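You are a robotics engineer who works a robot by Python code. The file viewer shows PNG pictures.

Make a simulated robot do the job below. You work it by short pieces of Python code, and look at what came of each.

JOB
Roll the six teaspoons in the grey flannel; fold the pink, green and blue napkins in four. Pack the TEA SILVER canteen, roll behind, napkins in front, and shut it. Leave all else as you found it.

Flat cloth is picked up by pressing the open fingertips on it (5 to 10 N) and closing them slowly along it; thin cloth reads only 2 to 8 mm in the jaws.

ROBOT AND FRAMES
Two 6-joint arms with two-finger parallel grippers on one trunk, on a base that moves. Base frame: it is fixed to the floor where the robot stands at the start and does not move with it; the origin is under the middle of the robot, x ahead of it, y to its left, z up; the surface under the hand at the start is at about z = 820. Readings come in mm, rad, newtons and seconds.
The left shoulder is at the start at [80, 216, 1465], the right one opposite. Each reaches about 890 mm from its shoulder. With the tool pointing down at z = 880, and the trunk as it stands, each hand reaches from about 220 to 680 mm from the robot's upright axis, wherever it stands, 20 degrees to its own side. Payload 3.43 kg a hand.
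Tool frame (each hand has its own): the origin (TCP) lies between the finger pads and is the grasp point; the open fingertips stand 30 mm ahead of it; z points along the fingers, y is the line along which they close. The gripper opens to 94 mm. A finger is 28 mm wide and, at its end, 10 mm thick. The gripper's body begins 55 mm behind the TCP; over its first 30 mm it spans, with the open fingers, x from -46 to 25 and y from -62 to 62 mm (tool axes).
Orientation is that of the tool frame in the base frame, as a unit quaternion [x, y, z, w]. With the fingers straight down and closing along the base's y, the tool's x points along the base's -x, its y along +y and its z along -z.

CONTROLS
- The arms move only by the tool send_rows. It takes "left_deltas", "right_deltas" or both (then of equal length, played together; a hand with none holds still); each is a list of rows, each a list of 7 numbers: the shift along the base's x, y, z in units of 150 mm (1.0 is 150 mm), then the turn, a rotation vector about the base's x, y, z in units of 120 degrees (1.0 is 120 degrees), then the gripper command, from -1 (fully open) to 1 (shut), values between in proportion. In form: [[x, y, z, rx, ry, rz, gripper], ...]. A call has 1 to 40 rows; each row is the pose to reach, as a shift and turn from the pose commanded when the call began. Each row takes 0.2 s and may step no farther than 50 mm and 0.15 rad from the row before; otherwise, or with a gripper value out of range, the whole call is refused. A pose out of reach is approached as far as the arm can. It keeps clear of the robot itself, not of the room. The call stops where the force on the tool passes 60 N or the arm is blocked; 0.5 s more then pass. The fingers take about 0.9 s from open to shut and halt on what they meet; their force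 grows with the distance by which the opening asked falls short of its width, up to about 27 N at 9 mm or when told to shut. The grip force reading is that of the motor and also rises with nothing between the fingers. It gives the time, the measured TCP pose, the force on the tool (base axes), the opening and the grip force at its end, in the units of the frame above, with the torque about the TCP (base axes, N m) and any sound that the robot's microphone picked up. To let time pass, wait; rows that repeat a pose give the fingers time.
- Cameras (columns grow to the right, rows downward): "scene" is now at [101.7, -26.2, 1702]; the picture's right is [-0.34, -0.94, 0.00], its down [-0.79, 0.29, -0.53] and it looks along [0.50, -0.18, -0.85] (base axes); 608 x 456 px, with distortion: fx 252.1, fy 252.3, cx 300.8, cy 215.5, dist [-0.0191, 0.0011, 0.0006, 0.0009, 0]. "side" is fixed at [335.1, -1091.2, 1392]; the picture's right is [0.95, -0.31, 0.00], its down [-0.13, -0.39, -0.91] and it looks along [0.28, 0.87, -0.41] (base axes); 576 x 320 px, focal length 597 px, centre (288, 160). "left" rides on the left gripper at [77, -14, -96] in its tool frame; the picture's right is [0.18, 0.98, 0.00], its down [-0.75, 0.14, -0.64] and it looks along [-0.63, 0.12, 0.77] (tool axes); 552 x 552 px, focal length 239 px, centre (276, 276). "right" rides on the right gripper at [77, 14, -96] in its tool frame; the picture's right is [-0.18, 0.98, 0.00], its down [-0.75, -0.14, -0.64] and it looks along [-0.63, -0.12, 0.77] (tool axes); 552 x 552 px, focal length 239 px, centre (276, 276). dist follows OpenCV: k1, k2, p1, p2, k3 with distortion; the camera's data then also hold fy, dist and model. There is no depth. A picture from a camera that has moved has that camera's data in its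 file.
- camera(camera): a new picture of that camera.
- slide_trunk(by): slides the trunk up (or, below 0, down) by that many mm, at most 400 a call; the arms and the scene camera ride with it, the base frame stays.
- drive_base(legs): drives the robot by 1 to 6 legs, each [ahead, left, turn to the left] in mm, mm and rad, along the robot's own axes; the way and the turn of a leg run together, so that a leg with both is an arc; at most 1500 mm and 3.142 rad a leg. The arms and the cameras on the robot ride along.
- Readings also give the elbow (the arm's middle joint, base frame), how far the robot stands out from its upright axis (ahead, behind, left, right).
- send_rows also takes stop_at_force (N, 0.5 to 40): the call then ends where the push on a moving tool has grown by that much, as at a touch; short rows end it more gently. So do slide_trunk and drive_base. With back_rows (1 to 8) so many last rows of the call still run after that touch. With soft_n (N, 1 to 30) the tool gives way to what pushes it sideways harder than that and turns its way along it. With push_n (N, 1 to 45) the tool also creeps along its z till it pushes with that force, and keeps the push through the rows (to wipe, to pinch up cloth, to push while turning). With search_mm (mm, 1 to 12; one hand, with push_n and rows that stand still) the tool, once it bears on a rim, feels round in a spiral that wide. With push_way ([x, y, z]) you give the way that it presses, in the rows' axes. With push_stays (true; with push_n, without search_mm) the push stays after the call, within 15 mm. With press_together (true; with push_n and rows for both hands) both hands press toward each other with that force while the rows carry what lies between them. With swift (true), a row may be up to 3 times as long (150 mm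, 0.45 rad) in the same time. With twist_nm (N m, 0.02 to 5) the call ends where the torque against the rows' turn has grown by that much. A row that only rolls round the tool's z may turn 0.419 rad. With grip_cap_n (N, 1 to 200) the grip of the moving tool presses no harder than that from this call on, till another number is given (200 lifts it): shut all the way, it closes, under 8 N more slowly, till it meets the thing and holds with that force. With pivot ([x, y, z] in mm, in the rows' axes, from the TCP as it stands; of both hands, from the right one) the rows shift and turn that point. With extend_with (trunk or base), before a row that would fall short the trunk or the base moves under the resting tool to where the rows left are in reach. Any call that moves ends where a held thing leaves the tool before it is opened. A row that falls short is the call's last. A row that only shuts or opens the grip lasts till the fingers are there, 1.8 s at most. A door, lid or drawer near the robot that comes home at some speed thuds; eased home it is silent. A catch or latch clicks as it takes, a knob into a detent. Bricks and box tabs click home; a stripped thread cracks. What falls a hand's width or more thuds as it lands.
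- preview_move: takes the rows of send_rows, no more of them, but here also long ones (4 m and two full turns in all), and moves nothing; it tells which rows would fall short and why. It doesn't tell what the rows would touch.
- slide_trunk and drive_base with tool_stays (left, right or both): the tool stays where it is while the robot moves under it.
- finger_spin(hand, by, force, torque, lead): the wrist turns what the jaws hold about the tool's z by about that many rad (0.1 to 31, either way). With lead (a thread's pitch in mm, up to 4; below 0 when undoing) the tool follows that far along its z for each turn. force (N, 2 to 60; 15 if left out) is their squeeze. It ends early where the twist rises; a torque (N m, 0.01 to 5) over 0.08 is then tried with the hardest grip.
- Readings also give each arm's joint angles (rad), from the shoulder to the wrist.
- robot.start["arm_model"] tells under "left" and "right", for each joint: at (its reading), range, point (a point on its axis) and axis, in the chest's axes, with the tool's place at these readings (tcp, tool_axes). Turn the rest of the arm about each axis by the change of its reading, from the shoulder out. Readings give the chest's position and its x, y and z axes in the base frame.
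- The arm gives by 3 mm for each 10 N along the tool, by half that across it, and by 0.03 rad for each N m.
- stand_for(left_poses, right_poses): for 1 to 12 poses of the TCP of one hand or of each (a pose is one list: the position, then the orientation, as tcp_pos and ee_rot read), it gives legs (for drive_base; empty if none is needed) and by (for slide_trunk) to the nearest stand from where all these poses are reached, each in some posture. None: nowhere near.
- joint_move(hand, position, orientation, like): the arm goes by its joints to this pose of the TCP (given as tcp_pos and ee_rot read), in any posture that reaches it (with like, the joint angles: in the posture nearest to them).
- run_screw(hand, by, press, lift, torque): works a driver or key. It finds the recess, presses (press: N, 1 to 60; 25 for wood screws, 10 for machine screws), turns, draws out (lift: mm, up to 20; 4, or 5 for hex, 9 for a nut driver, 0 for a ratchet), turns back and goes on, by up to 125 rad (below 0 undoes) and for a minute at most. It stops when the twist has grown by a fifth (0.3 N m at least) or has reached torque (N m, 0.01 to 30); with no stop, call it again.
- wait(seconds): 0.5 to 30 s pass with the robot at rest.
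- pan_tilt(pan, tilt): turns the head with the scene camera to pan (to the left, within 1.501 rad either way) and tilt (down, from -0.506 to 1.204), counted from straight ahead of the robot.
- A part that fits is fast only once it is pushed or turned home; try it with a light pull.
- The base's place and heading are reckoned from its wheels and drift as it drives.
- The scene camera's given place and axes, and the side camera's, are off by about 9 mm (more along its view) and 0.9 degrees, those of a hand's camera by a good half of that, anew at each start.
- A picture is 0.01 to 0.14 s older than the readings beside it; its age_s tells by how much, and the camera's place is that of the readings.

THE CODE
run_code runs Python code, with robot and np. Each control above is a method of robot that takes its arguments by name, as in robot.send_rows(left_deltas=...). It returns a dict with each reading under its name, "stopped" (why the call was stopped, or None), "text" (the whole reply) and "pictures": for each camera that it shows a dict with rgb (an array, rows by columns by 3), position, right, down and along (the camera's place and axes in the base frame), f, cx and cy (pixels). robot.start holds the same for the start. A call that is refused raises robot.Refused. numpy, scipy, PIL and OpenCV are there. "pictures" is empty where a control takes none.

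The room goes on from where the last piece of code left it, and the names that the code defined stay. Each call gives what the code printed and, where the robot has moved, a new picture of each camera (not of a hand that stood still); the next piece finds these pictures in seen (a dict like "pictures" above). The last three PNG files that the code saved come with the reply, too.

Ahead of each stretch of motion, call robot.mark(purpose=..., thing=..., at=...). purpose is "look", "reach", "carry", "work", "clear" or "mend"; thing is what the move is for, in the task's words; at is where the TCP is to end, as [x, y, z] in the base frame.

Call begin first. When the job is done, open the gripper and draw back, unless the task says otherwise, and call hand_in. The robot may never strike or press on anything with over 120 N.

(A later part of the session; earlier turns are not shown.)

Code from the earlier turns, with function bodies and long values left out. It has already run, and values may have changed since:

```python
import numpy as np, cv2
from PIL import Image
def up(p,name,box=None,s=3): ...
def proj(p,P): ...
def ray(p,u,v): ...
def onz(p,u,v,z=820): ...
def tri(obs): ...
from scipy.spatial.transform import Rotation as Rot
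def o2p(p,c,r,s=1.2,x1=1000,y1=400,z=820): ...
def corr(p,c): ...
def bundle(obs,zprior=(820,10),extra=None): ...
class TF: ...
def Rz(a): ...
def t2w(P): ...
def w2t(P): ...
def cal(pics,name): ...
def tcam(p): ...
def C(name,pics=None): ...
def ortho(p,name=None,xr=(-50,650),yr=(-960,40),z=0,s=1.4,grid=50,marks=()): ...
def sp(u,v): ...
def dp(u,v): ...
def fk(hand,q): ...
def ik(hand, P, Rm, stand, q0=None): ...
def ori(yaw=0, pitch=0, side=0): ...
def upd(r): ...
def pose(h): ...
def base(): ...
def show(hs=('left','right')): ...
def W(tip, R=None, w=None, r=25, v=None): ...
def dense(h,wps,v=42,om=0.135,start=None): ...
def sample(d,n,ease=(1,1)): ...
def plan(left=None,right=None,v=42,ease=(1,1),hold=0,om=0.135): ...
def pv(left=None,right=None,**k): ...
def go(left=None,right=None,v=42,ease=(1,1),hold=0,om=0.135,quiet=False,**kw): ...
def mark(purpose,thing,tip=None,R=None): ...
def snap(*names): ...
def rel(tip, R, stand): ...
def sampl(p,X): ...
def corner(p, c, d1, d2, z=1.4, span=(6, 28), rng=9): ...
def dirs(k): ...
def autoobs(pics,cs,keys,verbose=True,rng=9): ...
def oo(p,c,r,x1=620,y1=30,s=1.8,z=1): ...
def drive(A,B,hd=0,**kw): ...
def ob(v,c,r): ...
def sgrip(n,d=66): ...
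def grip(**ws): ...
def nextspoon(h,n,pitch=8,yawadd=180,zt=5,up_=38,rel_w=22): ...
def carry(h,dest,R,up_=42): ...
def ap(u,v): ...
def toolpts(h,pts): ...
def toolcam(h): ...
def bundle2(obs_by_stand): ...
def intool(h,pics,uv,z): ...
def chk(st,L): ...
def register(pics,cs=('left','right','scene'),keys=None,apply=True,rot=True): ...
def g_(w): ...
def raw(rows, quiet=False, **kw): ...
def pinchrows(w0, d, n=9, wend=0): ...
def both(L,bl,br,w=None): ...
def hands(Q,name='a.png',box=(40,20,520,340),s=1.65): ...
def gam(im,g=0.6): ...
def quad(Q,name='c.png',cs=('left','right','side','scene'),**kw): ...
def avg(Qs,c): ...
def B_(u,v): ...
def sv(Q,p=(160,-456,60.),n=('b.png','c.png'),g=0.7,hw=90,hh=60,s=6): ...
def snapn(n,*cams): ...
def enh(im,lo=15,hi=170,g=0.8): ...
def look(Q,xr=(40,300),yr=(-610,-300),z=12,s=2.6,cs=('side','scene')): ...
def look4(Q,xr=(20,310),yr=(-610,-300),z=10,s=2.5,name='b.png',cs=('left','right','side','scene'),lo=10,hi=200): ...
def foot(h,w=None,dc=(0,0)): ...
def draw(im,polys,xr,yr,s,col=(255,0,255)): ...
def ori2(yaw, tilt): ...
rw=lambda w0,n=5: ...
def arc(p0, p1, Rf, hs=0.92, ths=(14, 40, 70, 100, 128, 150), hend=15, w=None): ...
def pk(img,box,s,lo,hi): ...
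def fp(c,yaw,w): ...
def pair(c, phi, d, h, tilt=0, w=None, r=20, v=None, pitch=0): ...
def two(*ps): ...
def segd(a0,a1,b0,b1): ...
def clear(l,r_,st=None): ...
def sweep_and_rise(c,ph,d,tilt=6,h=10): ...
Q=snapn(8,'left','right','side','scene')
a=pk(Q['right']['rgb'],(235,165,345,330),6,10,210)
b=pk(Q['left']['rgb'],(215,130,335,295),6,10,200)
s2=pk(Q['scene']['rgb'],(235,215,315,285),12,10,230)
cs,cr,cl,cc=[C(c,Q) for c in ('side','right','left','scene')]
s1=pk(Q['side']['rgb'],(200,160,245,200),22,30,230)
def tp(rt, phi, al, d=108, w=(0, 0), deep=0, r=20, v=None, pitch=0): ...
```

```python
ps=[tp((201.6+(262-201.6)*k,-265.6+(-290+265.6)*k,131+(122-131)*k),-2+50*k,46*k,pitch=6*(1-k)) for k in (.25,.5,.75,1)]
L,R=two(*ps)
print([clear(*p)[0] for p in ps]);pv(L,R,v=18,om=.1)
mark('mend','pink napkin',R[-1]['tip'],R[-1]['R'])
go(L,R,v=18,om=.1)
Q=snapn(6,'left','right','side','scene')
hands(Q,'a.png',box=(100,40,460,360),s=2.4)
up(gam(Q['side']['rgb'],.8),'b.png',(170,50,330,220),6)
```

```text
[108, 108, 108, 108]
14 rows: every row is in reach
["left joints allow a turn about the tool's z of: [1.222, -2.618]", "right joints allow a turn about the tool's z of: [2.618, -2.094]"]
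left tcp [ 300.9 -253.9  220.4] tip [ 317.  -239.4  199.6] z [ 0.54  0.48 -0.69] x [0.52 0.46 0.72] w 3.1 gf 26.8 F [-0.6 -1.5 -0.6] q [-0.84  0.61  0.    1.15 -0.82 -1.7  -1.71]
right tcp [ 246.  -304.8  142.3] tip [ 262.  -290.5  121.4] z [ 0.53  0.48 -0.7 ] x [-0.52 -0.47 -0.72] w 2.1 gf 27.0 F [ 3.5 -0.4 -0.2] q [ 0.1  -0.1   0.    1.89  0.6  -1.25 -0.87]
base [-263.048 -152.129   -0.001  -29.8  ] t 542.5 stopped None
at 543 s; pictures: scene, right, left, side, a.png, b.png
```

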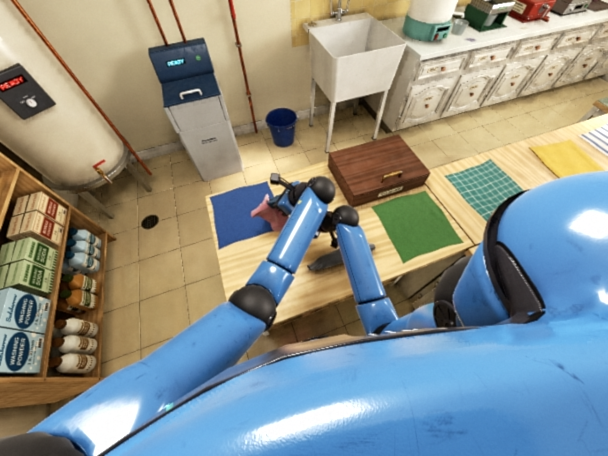

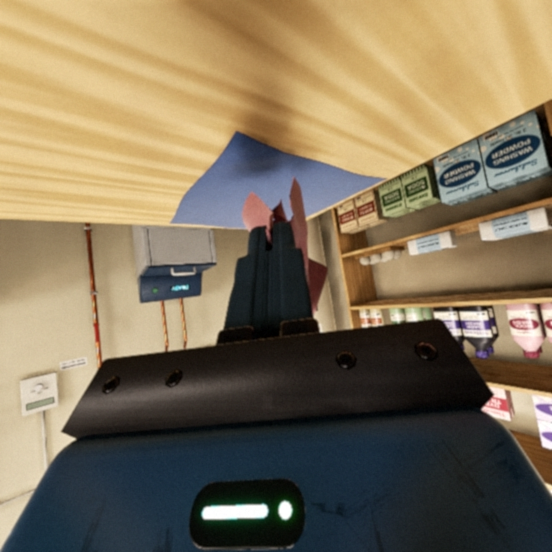

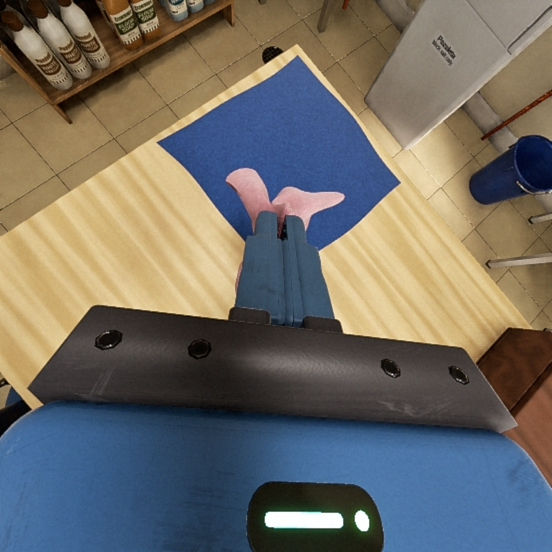

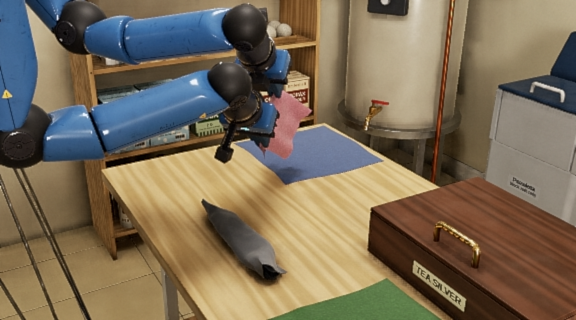

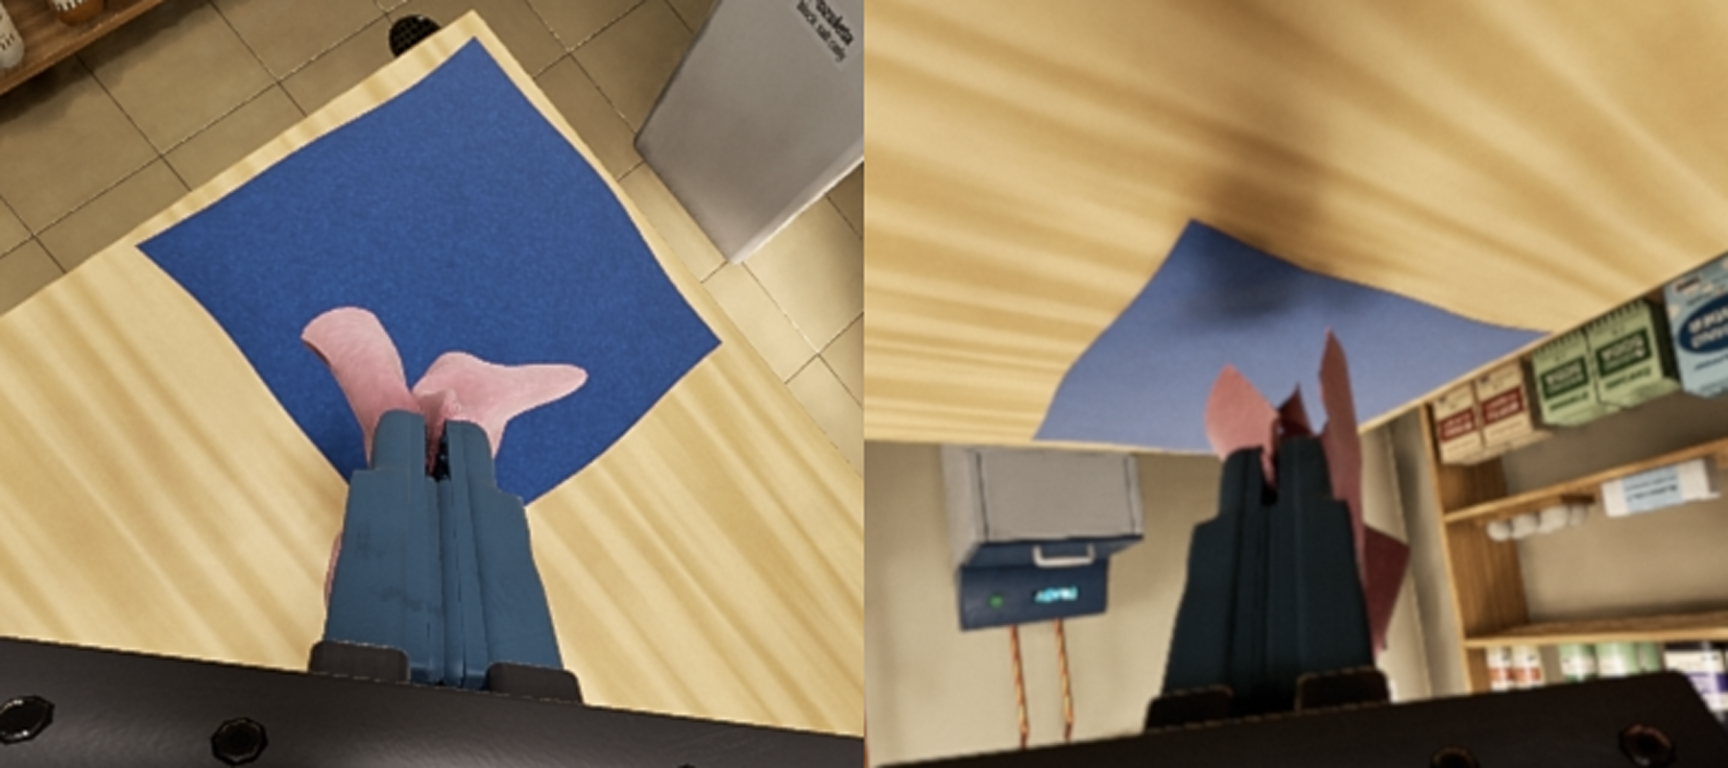

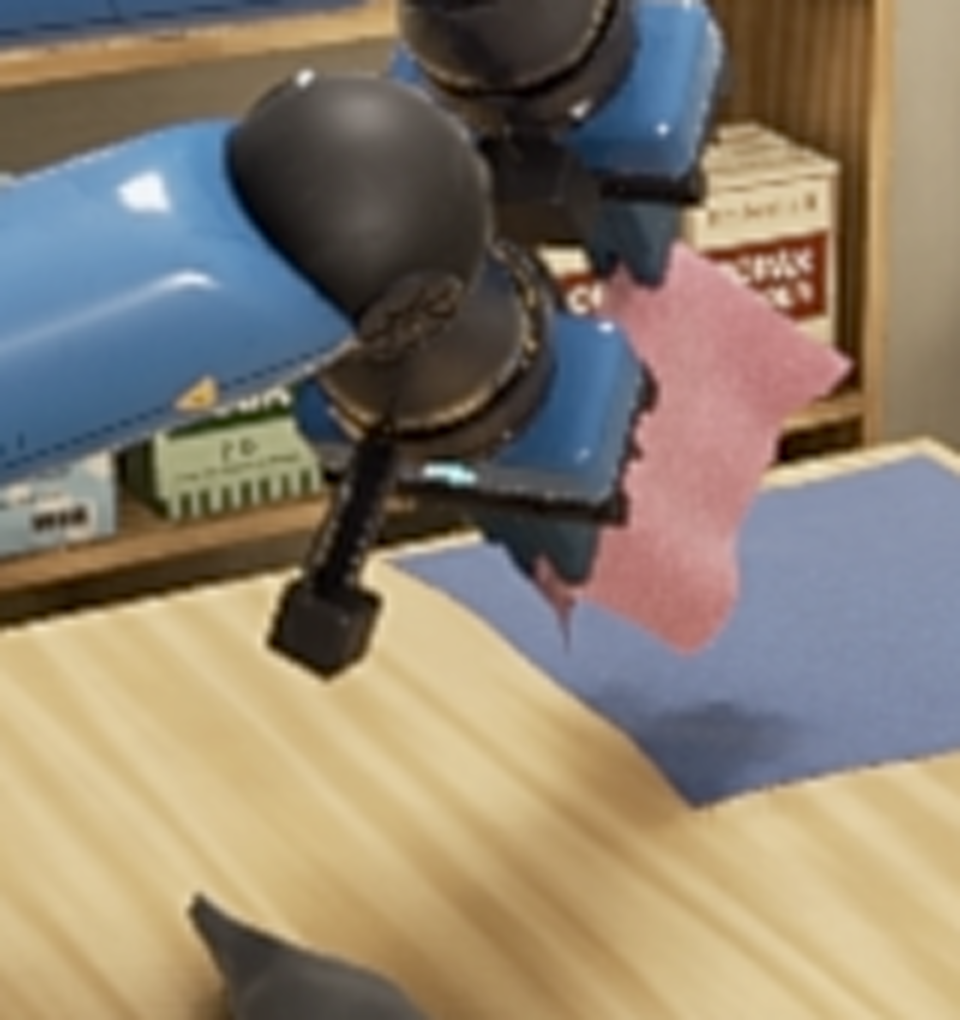

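```python
Q=snapn(12,'left','right','side','scene')
a=gam(pk(Q['right']['rgb'],(230,165,335,275),9,5,190),.75)
s1=pk(Q['side']['rgb'],(245,85,320,170),11,10,240)
s2=pk(Q['scene']['rgb'],(240,185,305,245),11,10,240)
Image.fromarray(a).save('a.png')
Image.fromarray(np.hstack([s1,np.vstack([s2,np.zeros((s1.shape[0]-s2.shape[0],s2.shape[1],3),np.uint8)])])).save('b.png')
```

```text
at 543 s; pictures: a.png, b.png
```

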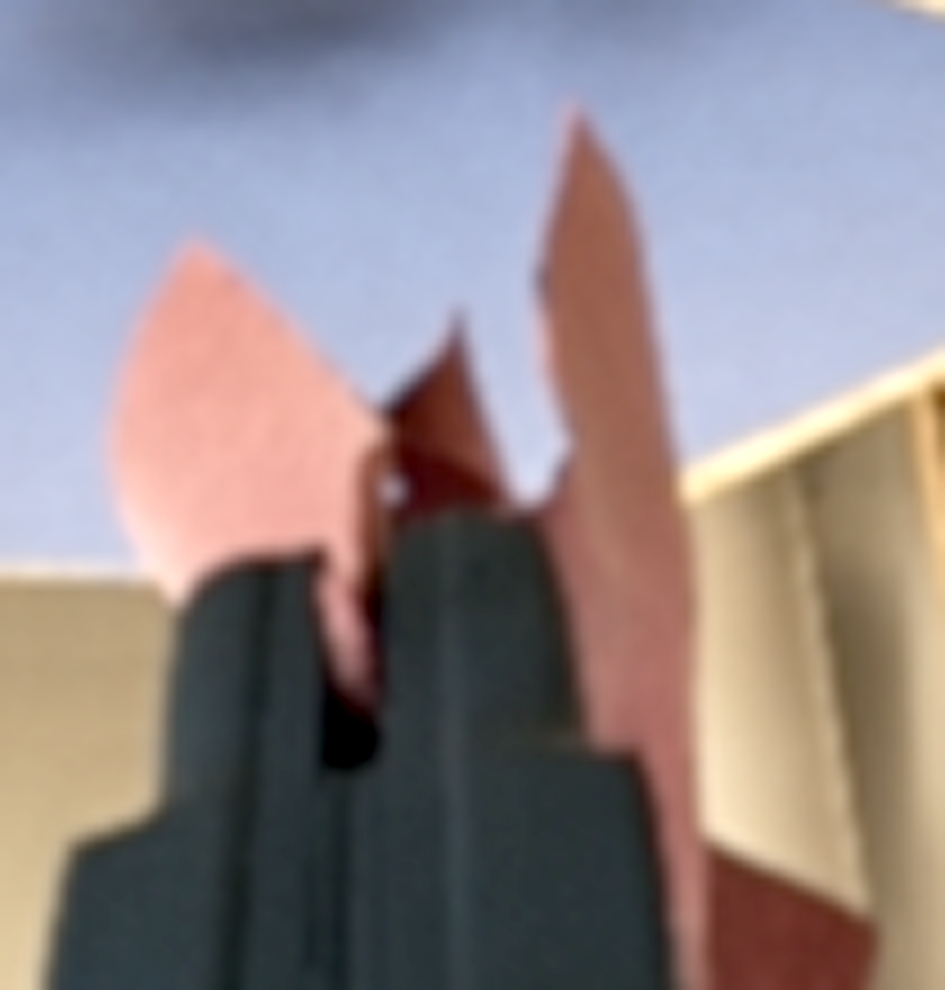

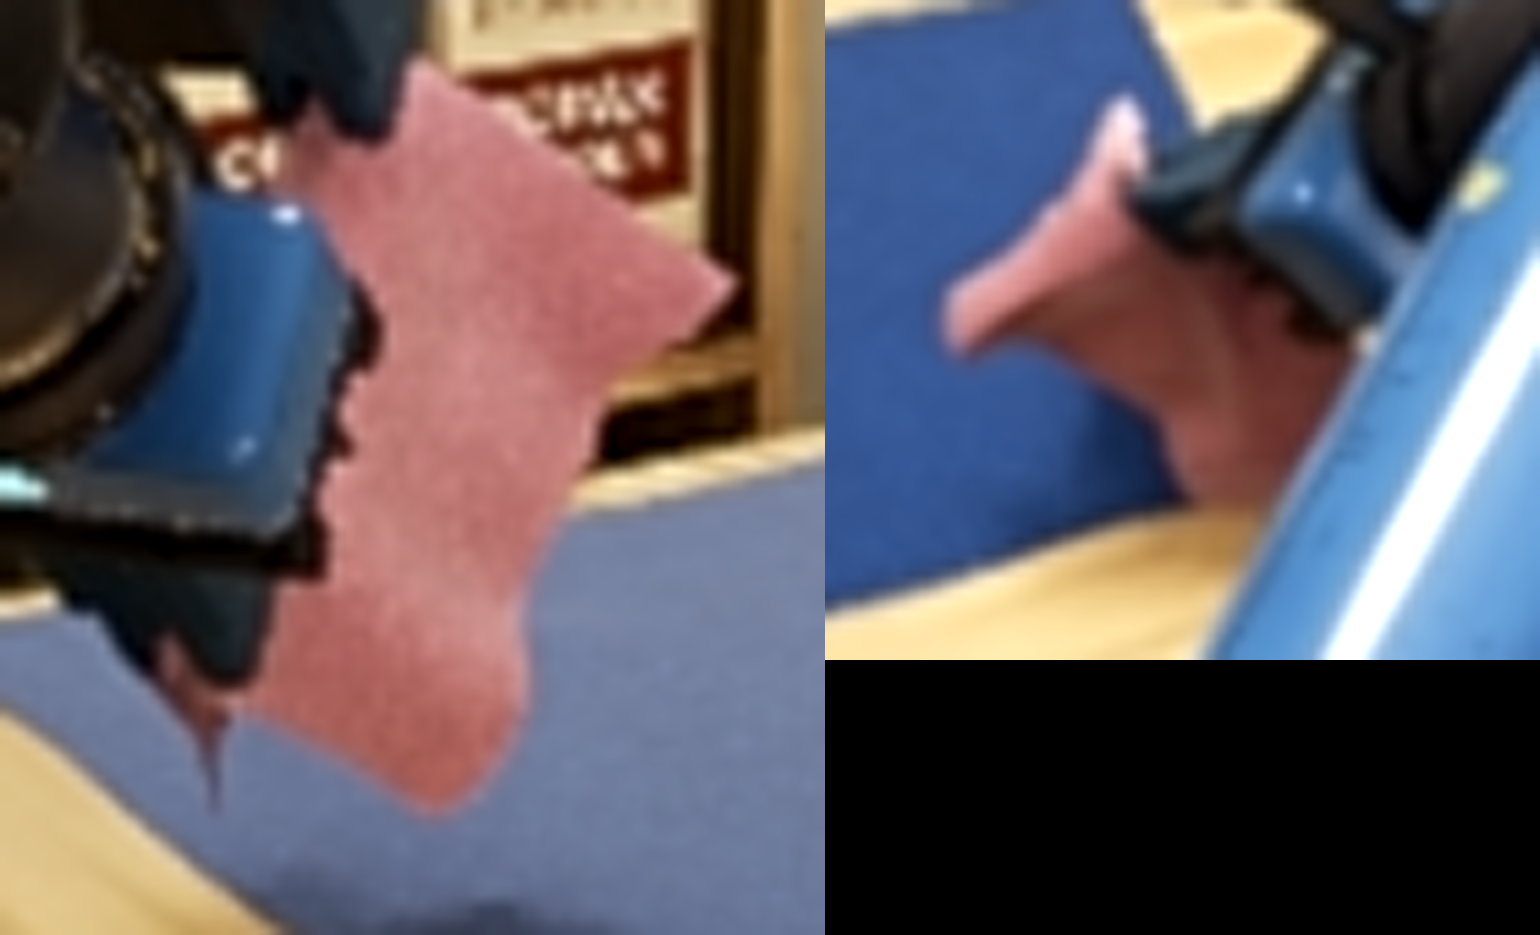

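```python
cs,cr,cl,cc=[C(c,Q) for c in ('side','right','left','scene')]
def loc(X):
    p,R=pose('left');o=p+30*R[:,2];d=np.array(X)-o
    return np.array([-d@R[:,0],d@R[:,2],d@R[:,1]]).round(1)
for n,o in (('far outer',[(cs,284.7,159.4),(cr,251.7,191.7)]),('near',[(cs,264.5,158.6),(cr,294.1,176.1)]),('far fold',[(cs,245+738/11,85+282/11),(cl,345,196),(cc,240+(1125-825)/11,185+95/11)]),('near fold',[(cl,226,180),(cc,240+(960-825)/11,185+355/11),(cr,230+878/9,165+930/9)])):
    X,e=tri(o);print(n,X.round(),loc(X),np.linalg.norm(loc(X)+[12,25,0]).round(),e)
d=ray(cr,280.9,199.4)
for k in range(180,330,20):
    X=cr['position']+k*d;print(k,loc(X),np.linalg.norm(loc(X)+[12,25,0]).round(),proj(cs,X).round(1))
p,R=pose('right');print('right tip',loc(p+30*R[:,2]))
```

```text
far outer [ 324. -263.   58.] [109.   90.2  22.5] 169.0 [array([-0.1,  0.6]), array([0.3, 1.5])]
near [ 286. -243.   60.] [118.6  77.9 -17.1] 167.0 [array([-0.2,  1. ]), array([0.3, 2.8])]
far fold [ 401. -244.  149.] [-5.1 77.8 60. ] 119.0 [array([ 0.1, -0.1]), array([ 0.6, -1.6]), array([0.3, 0.3])]
near fold [ 334. -167.  133.] [  6.6  90.4 -42.3] 124.0 [array([ 1. , -0.3]), array([0. , 0.4]), array([0. , 0.5])]
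180 [118.9  39.4  -4.7] 146.0 [265.4 154. ]
200 [111.4  58.   -4. ] 149.0 [268.8 153.9]
220 [103.9  76.5  -3.2] 154.0 [272.1 153.8]
240 [96.4 95.  -2.4] 162.0 [275.3 153.7]
260 [ 88.9 113.5  -1.6] 171.0 [278.4 153.6]
280 [ 81.4 132.   -0.9] 183.0 [281.4 153.5]
300 [ 73.8 150.6  -0.1] 195.0 [284.3 153.4]
320 [ 66.3 169.1   0.7] 209.0 [287.2 153.3]
right tip [108.4  -0.    2. ]
at 543 s; pictures: none, as the robot has not moved
```

```python
pl,Rl=pose('left');pr,Rr=pose('right');o=pl+30*Rl[:,2]
es,et,en=-Rl[:,0],Rl[:,2],Rl[:,1]
# outward lean of the right hand: fingers point a little toward the left hand
ax=np.cross(et,-es);Rr2=Rot.from_rotvec(ax*np.radians(11)).as_matrix()@Rr
rt0=pr+30*Rr[:,2];rt1=o+92*es+19*et+2*en
print(Rr2[:,2]@es,clear(W(o,Rl),W(rt1,Rr2)))
# nearest gap of the two gripper bodies along s
for zb in (85,115,160):
    q=rt1-zb*Rr2[:,2]-46*Rr2[:,0];print(zb,loc(q))
path=[W(rt0+.5*et,Rr,30,r=0,v=.3),W(rt1,Rr2,46,v=7)]
pv(None,path,v=7)
```

```text
-0.18327029095282577 (112, (0, array([ 1.14, -1.7 , -1.71])), (0, array([ 1.79, -1.06, -1.02])))
85 [ 62.4 -73.    1.4]
115 [  67.9 -102.5    1.4]
160 [  76.1 -146.7    1.2]
7 rows: every row is in reach
at 543 s; pictures: scene, side
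```

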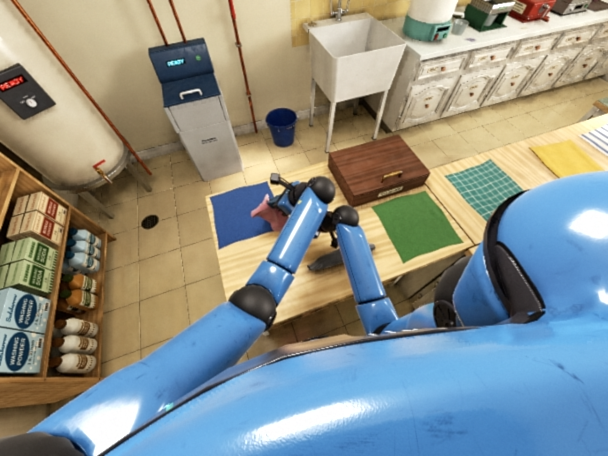

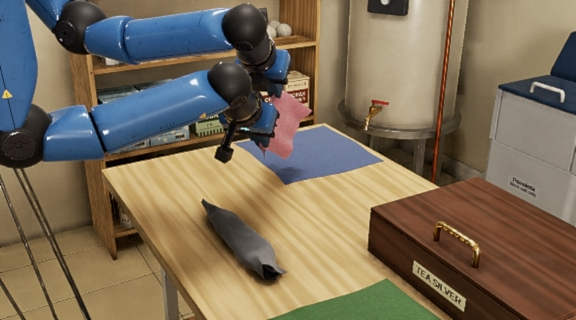

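```python
mark('mend','pink napkin',rt1,Rr2)
grip(right=42)
Q=snapn(10,'left','right','side','scene')
a=gam(pk(Q['right']['rgb'],(200,150,360,290),6,5,190),.75)
s1=pk(Q['side']['rgb'],(235,85,320,175),10,10,240)
s2=pk(Q['scene']['rgb'],(240,185,305,245),11,10,240)
Image.fromarray(a).save('a.png')
Image.fromarray(np.hstack([s1,np.vstack([s2,np.zeros((s1.shape[0]-s2.shape[0],s2.shape[1],3),np.uint8)])])).save('b.png')
```

```text
['left_mean force: [-0.45, -1.63, 0.18]', 'right_mean force: [3.55, -0.5, -0.94]']
right tcp [ 245.4 -304.8  142.1] tip [ 261.5 -290.5  121.2] z [ 0.53  0.48 -0.7 ] x [-0.52 -0.47 -0.72] w 42.1 gf 0.1 F [ 3.  -1.7 -1.2] q [ 0.1  -0.1   0.    1.89  0.6  -1.25 -0.87]
base [-263.048 -152.129   -0.002  -29.8  ] t 544.0 stopped None
at 545 s; pictures: scene, right, side, a.png, b.png
```

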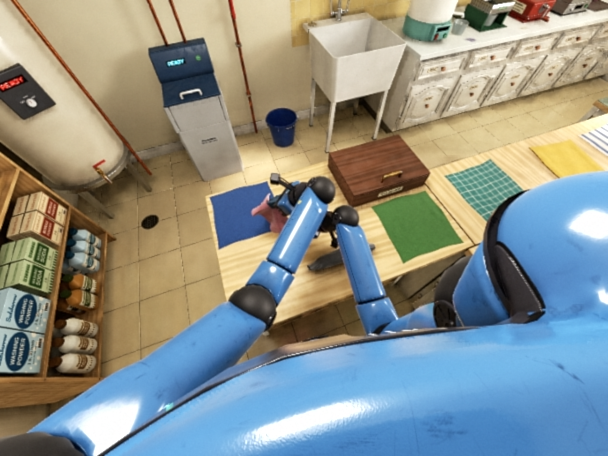

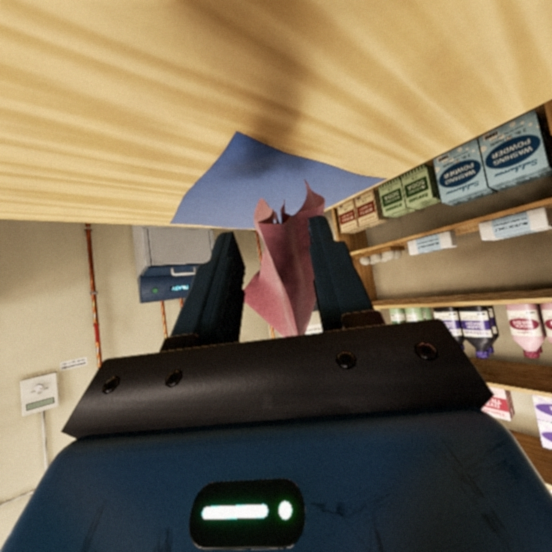

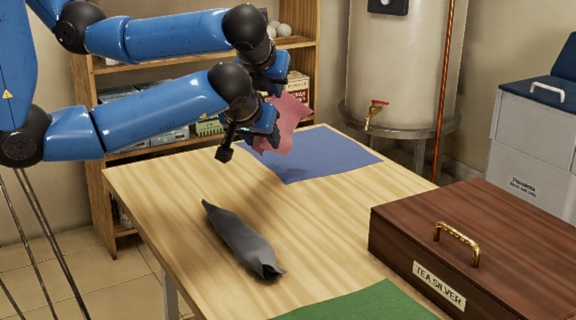

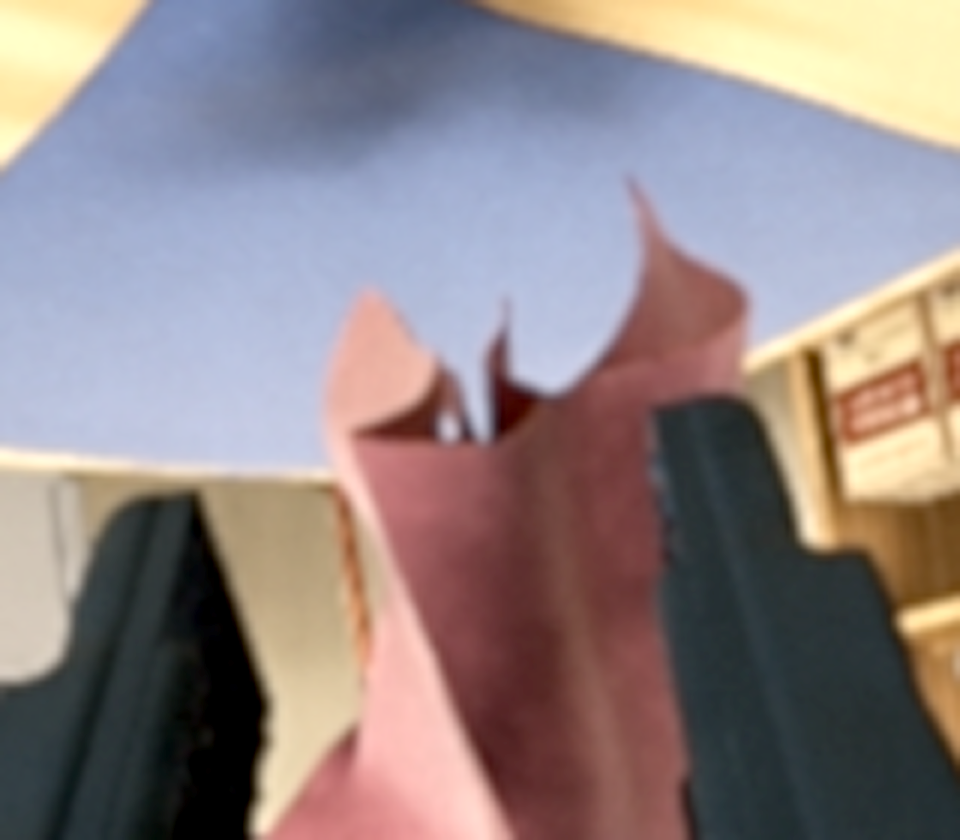

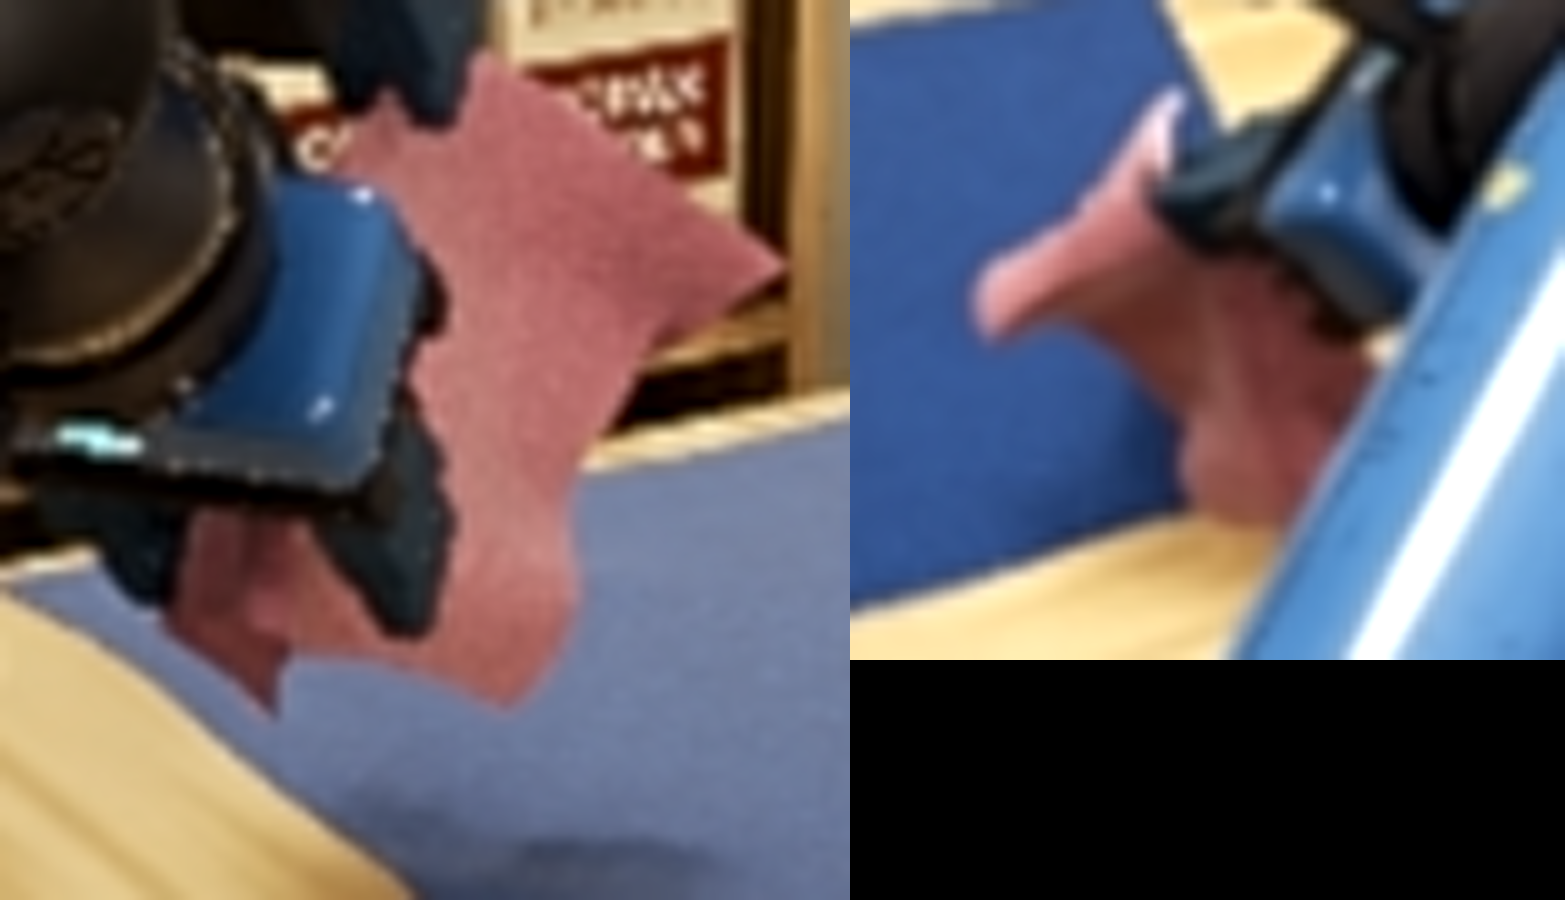

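```python
cs,cr,cl,cc=[C(c,Q) for c in ('side','right','left','scene')]
for n,o in (('near corner',[(cs,262.5,157),(cr,305.3,179.7)]),('far corner',[(cs,286,156),(cr,261.7,198.3)]),('far fold',[(cs,259.8,145.5),(cr,257.5,221.7)]),('near fold',[(cs,251.5,147),(cr,324.2,201.7)]),('far valley',[(cs,235+31,85+65.5),(cr,273.3,209)])):
    X,e=tri(o);print(n,X.round(),loc(X),np.linalg.norm(loc(X)+[12,25,0]).round(),e)
for n,uv in (('inner',(284.2,200)),('mid',(283,224.2)),('inner2',(276,215))):
  d=ray(cr,*uv);print(n)
  for k in range(140,280,20):
    X=cr['position']+k*d;print('  ',k,loc(X),np.linalg.norm(loc(X)+[12,25,0]).round(),proj(cs,X).round(1))
a=gam(pk(Q['right']['rgb'],(225,165,345,345),6,15,170),.8)
b=gam(pk(Q['left']['rgb'],(205,150,365,330),6,15,240),1)
Image.fromarray(np.hstack([a,b])).save('a.png')
```

```text
near corner [ 291. -226.   57.] [110.6  91.2 -27.6] 171.0 [array([-0.1,  0.7]), array([0.3, 1.7])]
far corner [ 339. -242.   55.] [ 94.  110.6  16.7] 173.0 [array([-0. ,  0.5]), array([0.3, 1. ])]
far fold [ 238. -315.  123.] [131.2 -25.2   3.5] 143.0 [array([0.3, 2.9]), array([ 4.8, 10.9])]
near fold [ 255. -246.   94.] [111.2  36.7 -36.3] 142.0 [array([0.3, 0.9]), array([1.4, 2.5])]
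far valley [ 269. -282.   98.] [118.5  23.9  -0.2] 139.0 [array([0.1, 0.8]), array([0.9, 2.3])]
inner
   140 [133.8   2.6  -8.7] 149.0 [257.6 154. ]
   160 [126.1  21.   -8.1] 146.0 [261.1 153.8]
   180 [118.5  39.5  -7.6] 146.0 [264.5 153.6]
   200 [110.9  58.   -7. ] 148.0 [267.8 153.5]
   220 [103.2  76.5  -6.5] 154.0 [271.  153.3]
   240 [95.6 94.9 -6. ] 161.0 [274.1 153.1]
   260 [ 88.  113.4  -5.4] 171.0 [277.1 153. ]
mid
   140 [122.1  -3.   -5.9] 136.0 [259.6 147.6]
   160 [112.8  14.7  -5. ] 131.0 [263.4 146.7]
   180 [103.5  32.3  -4. ] 129.0 [267.  145.7]
   200 [94.2 50.  -3.1] 130.0 [270.6 144.8]
   220 [84.9 67.7 -2.1] 134.0 [274.  143.9]
   240 [75.6 85.4 -1.2] 141.0 [277.3 143.1]
   260 [ 66.3 103.1  -0.3] 150.0 [280.6 142.3]
inner2
   140 [127.3  -0.6  -2.8] 141.0 [260.8 150.7]
   160 [118.7  17.4  -1.4] 137.0 [264.7 150.2]
   180 [110.2  35.4  -0. ] 136.0 [268.5 149.6]
   200 [101.6  53.4   1.4] 138.0 [272.2 149. ]
   220 [93.  71.5  2.7] 143.0 [275.7 148.5]
   240 [84.5 89.5  4.1] 150.0 [279.2 148. ]
   260 [ 75.9 107.5   5.5] 159.0 [282.6 147.5]
at 545 s; pictures: a.png
```

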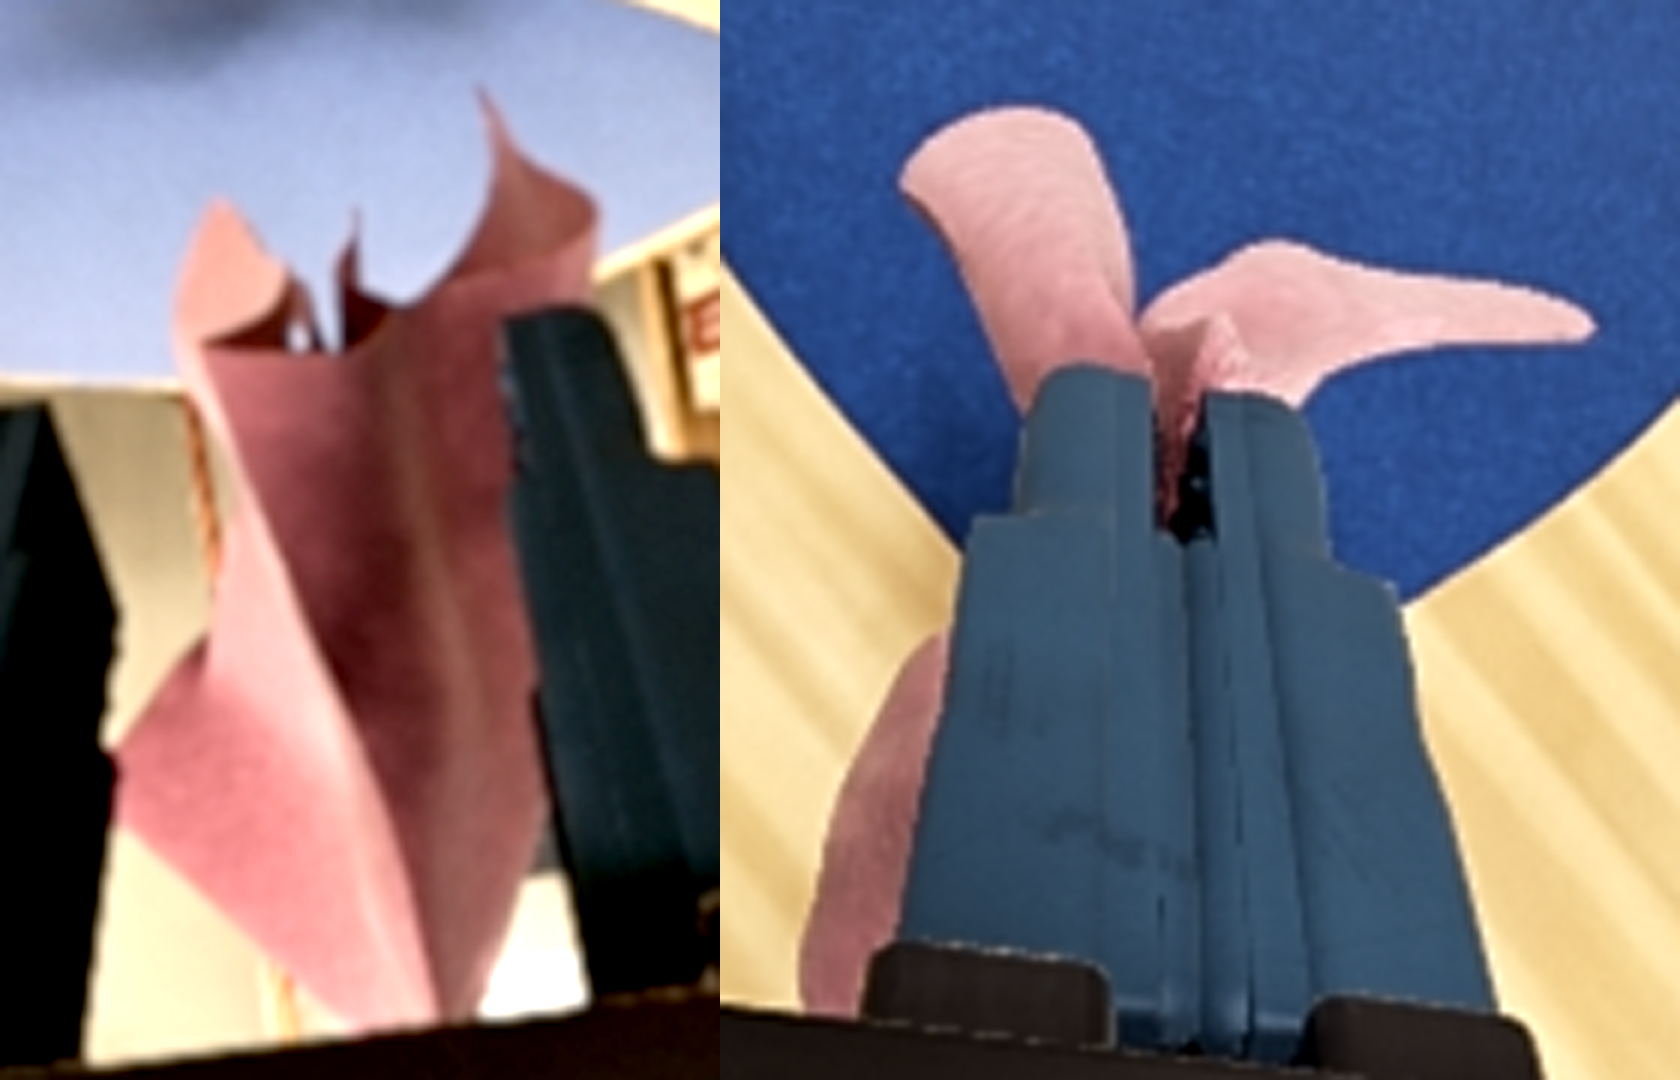

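```python
rt1=o+93*es+31*et+1*en
print(clear(W(o,Rl),W(rt1,Rr2)))
mark('mend','pink napkin',rt1,Rr2)
go(None,[W(rt0+3*et-1*es,Rr,66,r=2,v=1.5),W(rt1,Rr2,66,v=8)],v=8)
Q=snapn(8,'right','side')
a=gam(pk(Q['right']['rgb'],(200,135,370,345),5,15,170),.8)
s1=pk(Q['side']['rgb'],(235,80,320,185),10,10,240)
Image.fromarray(np.hstack([a,s1])).save('a.png')
```

```text
Traceback (most recent call last):
  File "code200", line 2, in <module>
    rt1=o+93*es+31*et+1*en
        ~^~~~~~
TypeError: unsupported operand type(s) for +: 'dict' and 'float'
at 545 s; pictures: none, as the robot has not moved
```

```python
o=pl+30*Rl[:,2]
rt1=o+93*es+31*et+1*en
print(clear(W(o,Rl),W(rt1,Rr2)))
mark('mend','pink napkin',rt1,Rr2)
go(None,[W(rt0+3*et-1*es,Rr,66,r=2,v=1.5),W(rt1,Rr2,66,v=8)],v=8)
Q=snapn(8,'right','side')
a=gam(pk(Q['right']['rgb'],(200,135,370,345),5,15,170),.8)
s1=pk(Q['side']['rgb'],(235,80,320,185),10,10,240)
Image.fromarray(np.hstack([a,s1])).save('a.png')
```

```text
(115, (0, array([ 1.14, -1.7 , -1.71])), (0, array([ 1.74, -1.02, -1.03])))
["right joints allow a turn about the tool's z of: [4.014, -1.92]"]
right tcp [ 267.3 -284.1  127.8] tip [ 286.1 -267.4  111.4] z [ 0.62  0.56 -0.55] x [-0.41 -0.37 -0.84] w 65.3 gf 0.0 F [ 1.5 -1.4 -0.1] q [ 0.09 -0.1   0.    1.75  0.8  -1.02 -1.03]
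base [-263.048 -152.129   -0.002  -29.8  ] t 547.4 stopped None
at 548 s; pictures: scene, right, side, a.png
```

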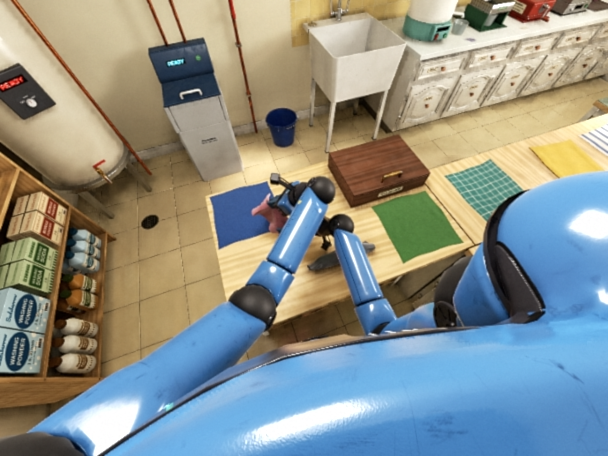

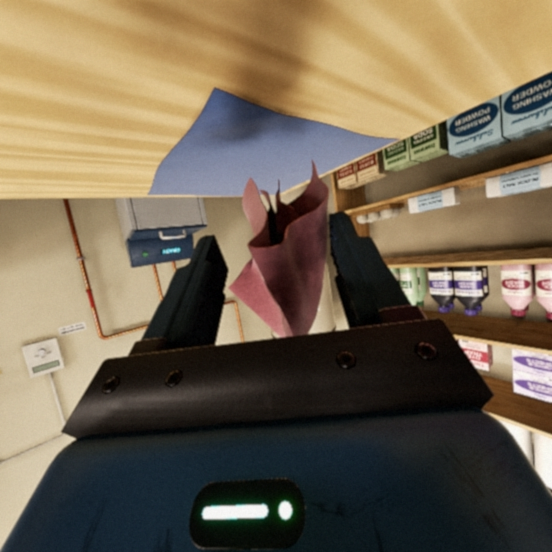

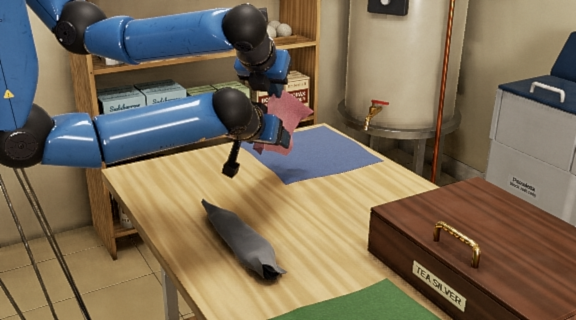

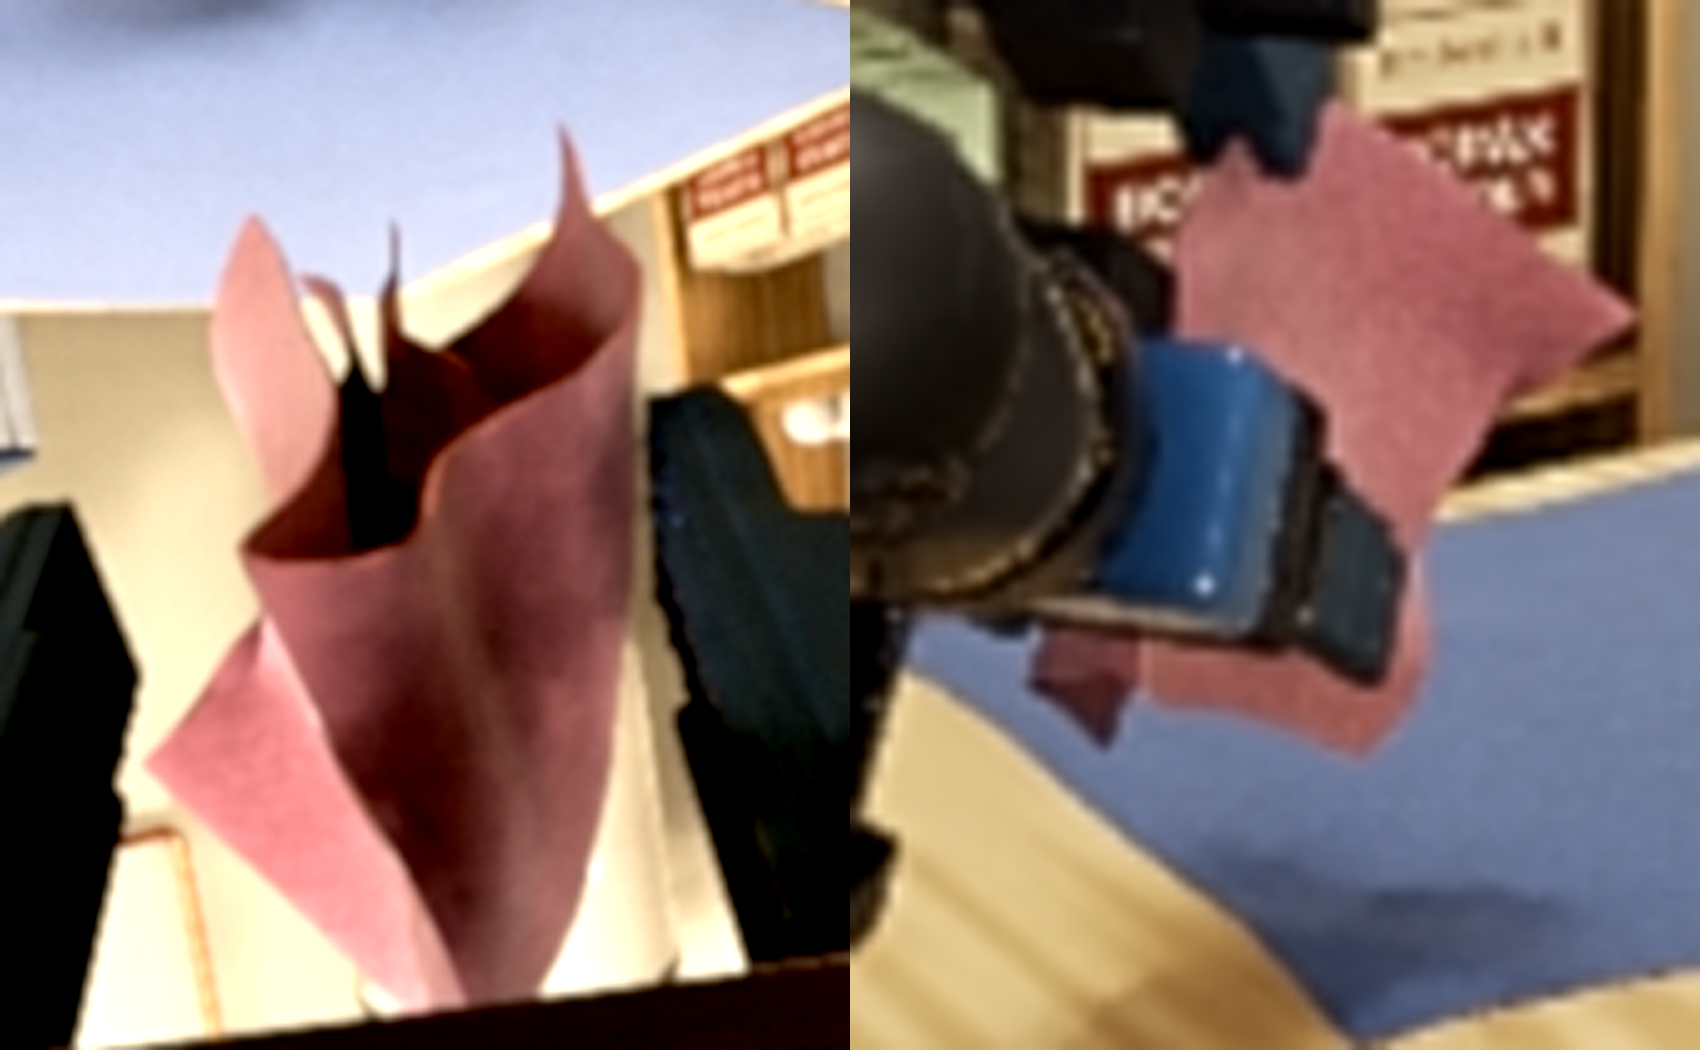

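```python
cr0=cr
Q=snapn(25,'right');cr=C('right',Q)
for n,a_,b_ in (('crease',(257.5,221.7),(248.6,245)),('inner near',(284.2,200),(278.6,179.4)),('near corner',(305.3,179.7),(312.3,159.5)),('far corner',(261.7,198.3),(250.5,177.5)),('bump',(283,224.2),(282.5,242.5))):
    X,e=tri([(cr0,*a_),(cr,*b_)]);print(n,loc(X),e)
g=Q['right']['rgb'][170:260,235:335].astype(float)
g=cv2.resize(g,None,fx=10,fy=10,interpolation=cv2.INTER_CUBIC)
Image.fromarray((255*np.clip(g/60,0,1)**.7).astype(np.uint8)).save('a.png')
```

```text
crease [127.5  -5.9   7.1] [array([0.9, 0.1]), array([-1.2, -0. ])]
inner near [ 88.7 111.5  -5.4] [array([-0.2,  0. ]), array([ 0.2, -0. ])]
near corner [120.   69.3 -27.9] [array([ 2.2, -1. ]), array([-2.8,  1.4])]
far corner [ 94.5 112.2  17.3] [array([-0.4, -0. ]), array([0.5, 0. ])]
bump [120.3  -0.   -6.3] [array([ 0.9, -0.1]), array([-1.2,  0.1])]
at 548 s; pictures: a.png
```

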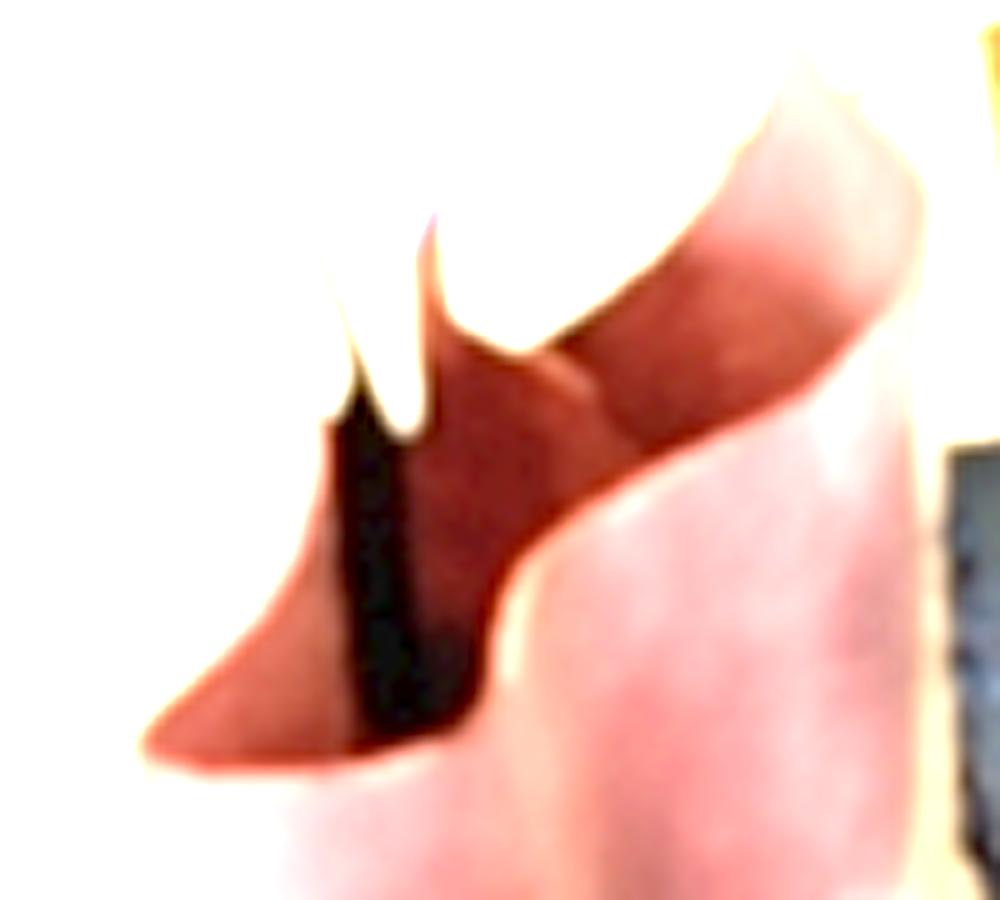

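```python
raw({'right':[(0,0,0,w) for w in (52,38,24,12,0,0)]})
Q=snapn(8,'right','side')
a=gam(pk(Q['right']['rgb'],(200,135,370,345),5,15,170),.8)
s1=pk(Q['side']['rgb'],(235,80,320,185),10,10,240)
Image.fromarray(np.hstack([a,s1])).save('a.png')
```

```text
['left_mean force: [-0.36, -1.48, 0.69]', 'right_mean force: [1.33, -0.39, -0.2]']
right tcp [ 267.5 -284.1  128.1] tip [ 286.3 -267.5  111.7] z [ 0.63  0.56 -0.55] x [-0.41 -0.37 -0.84] w 6.8 gf 11.3 F [ 0.8 -0.8 -0.5] q [ 0.09 -0.1   0.    1.75  0.8  -1.02 -1.03]
base [-263.048 -152.129   -0.001  -29.8  ] t 564.0 stopped None
at 564 s; pictures: scene, right, side, a.png
```

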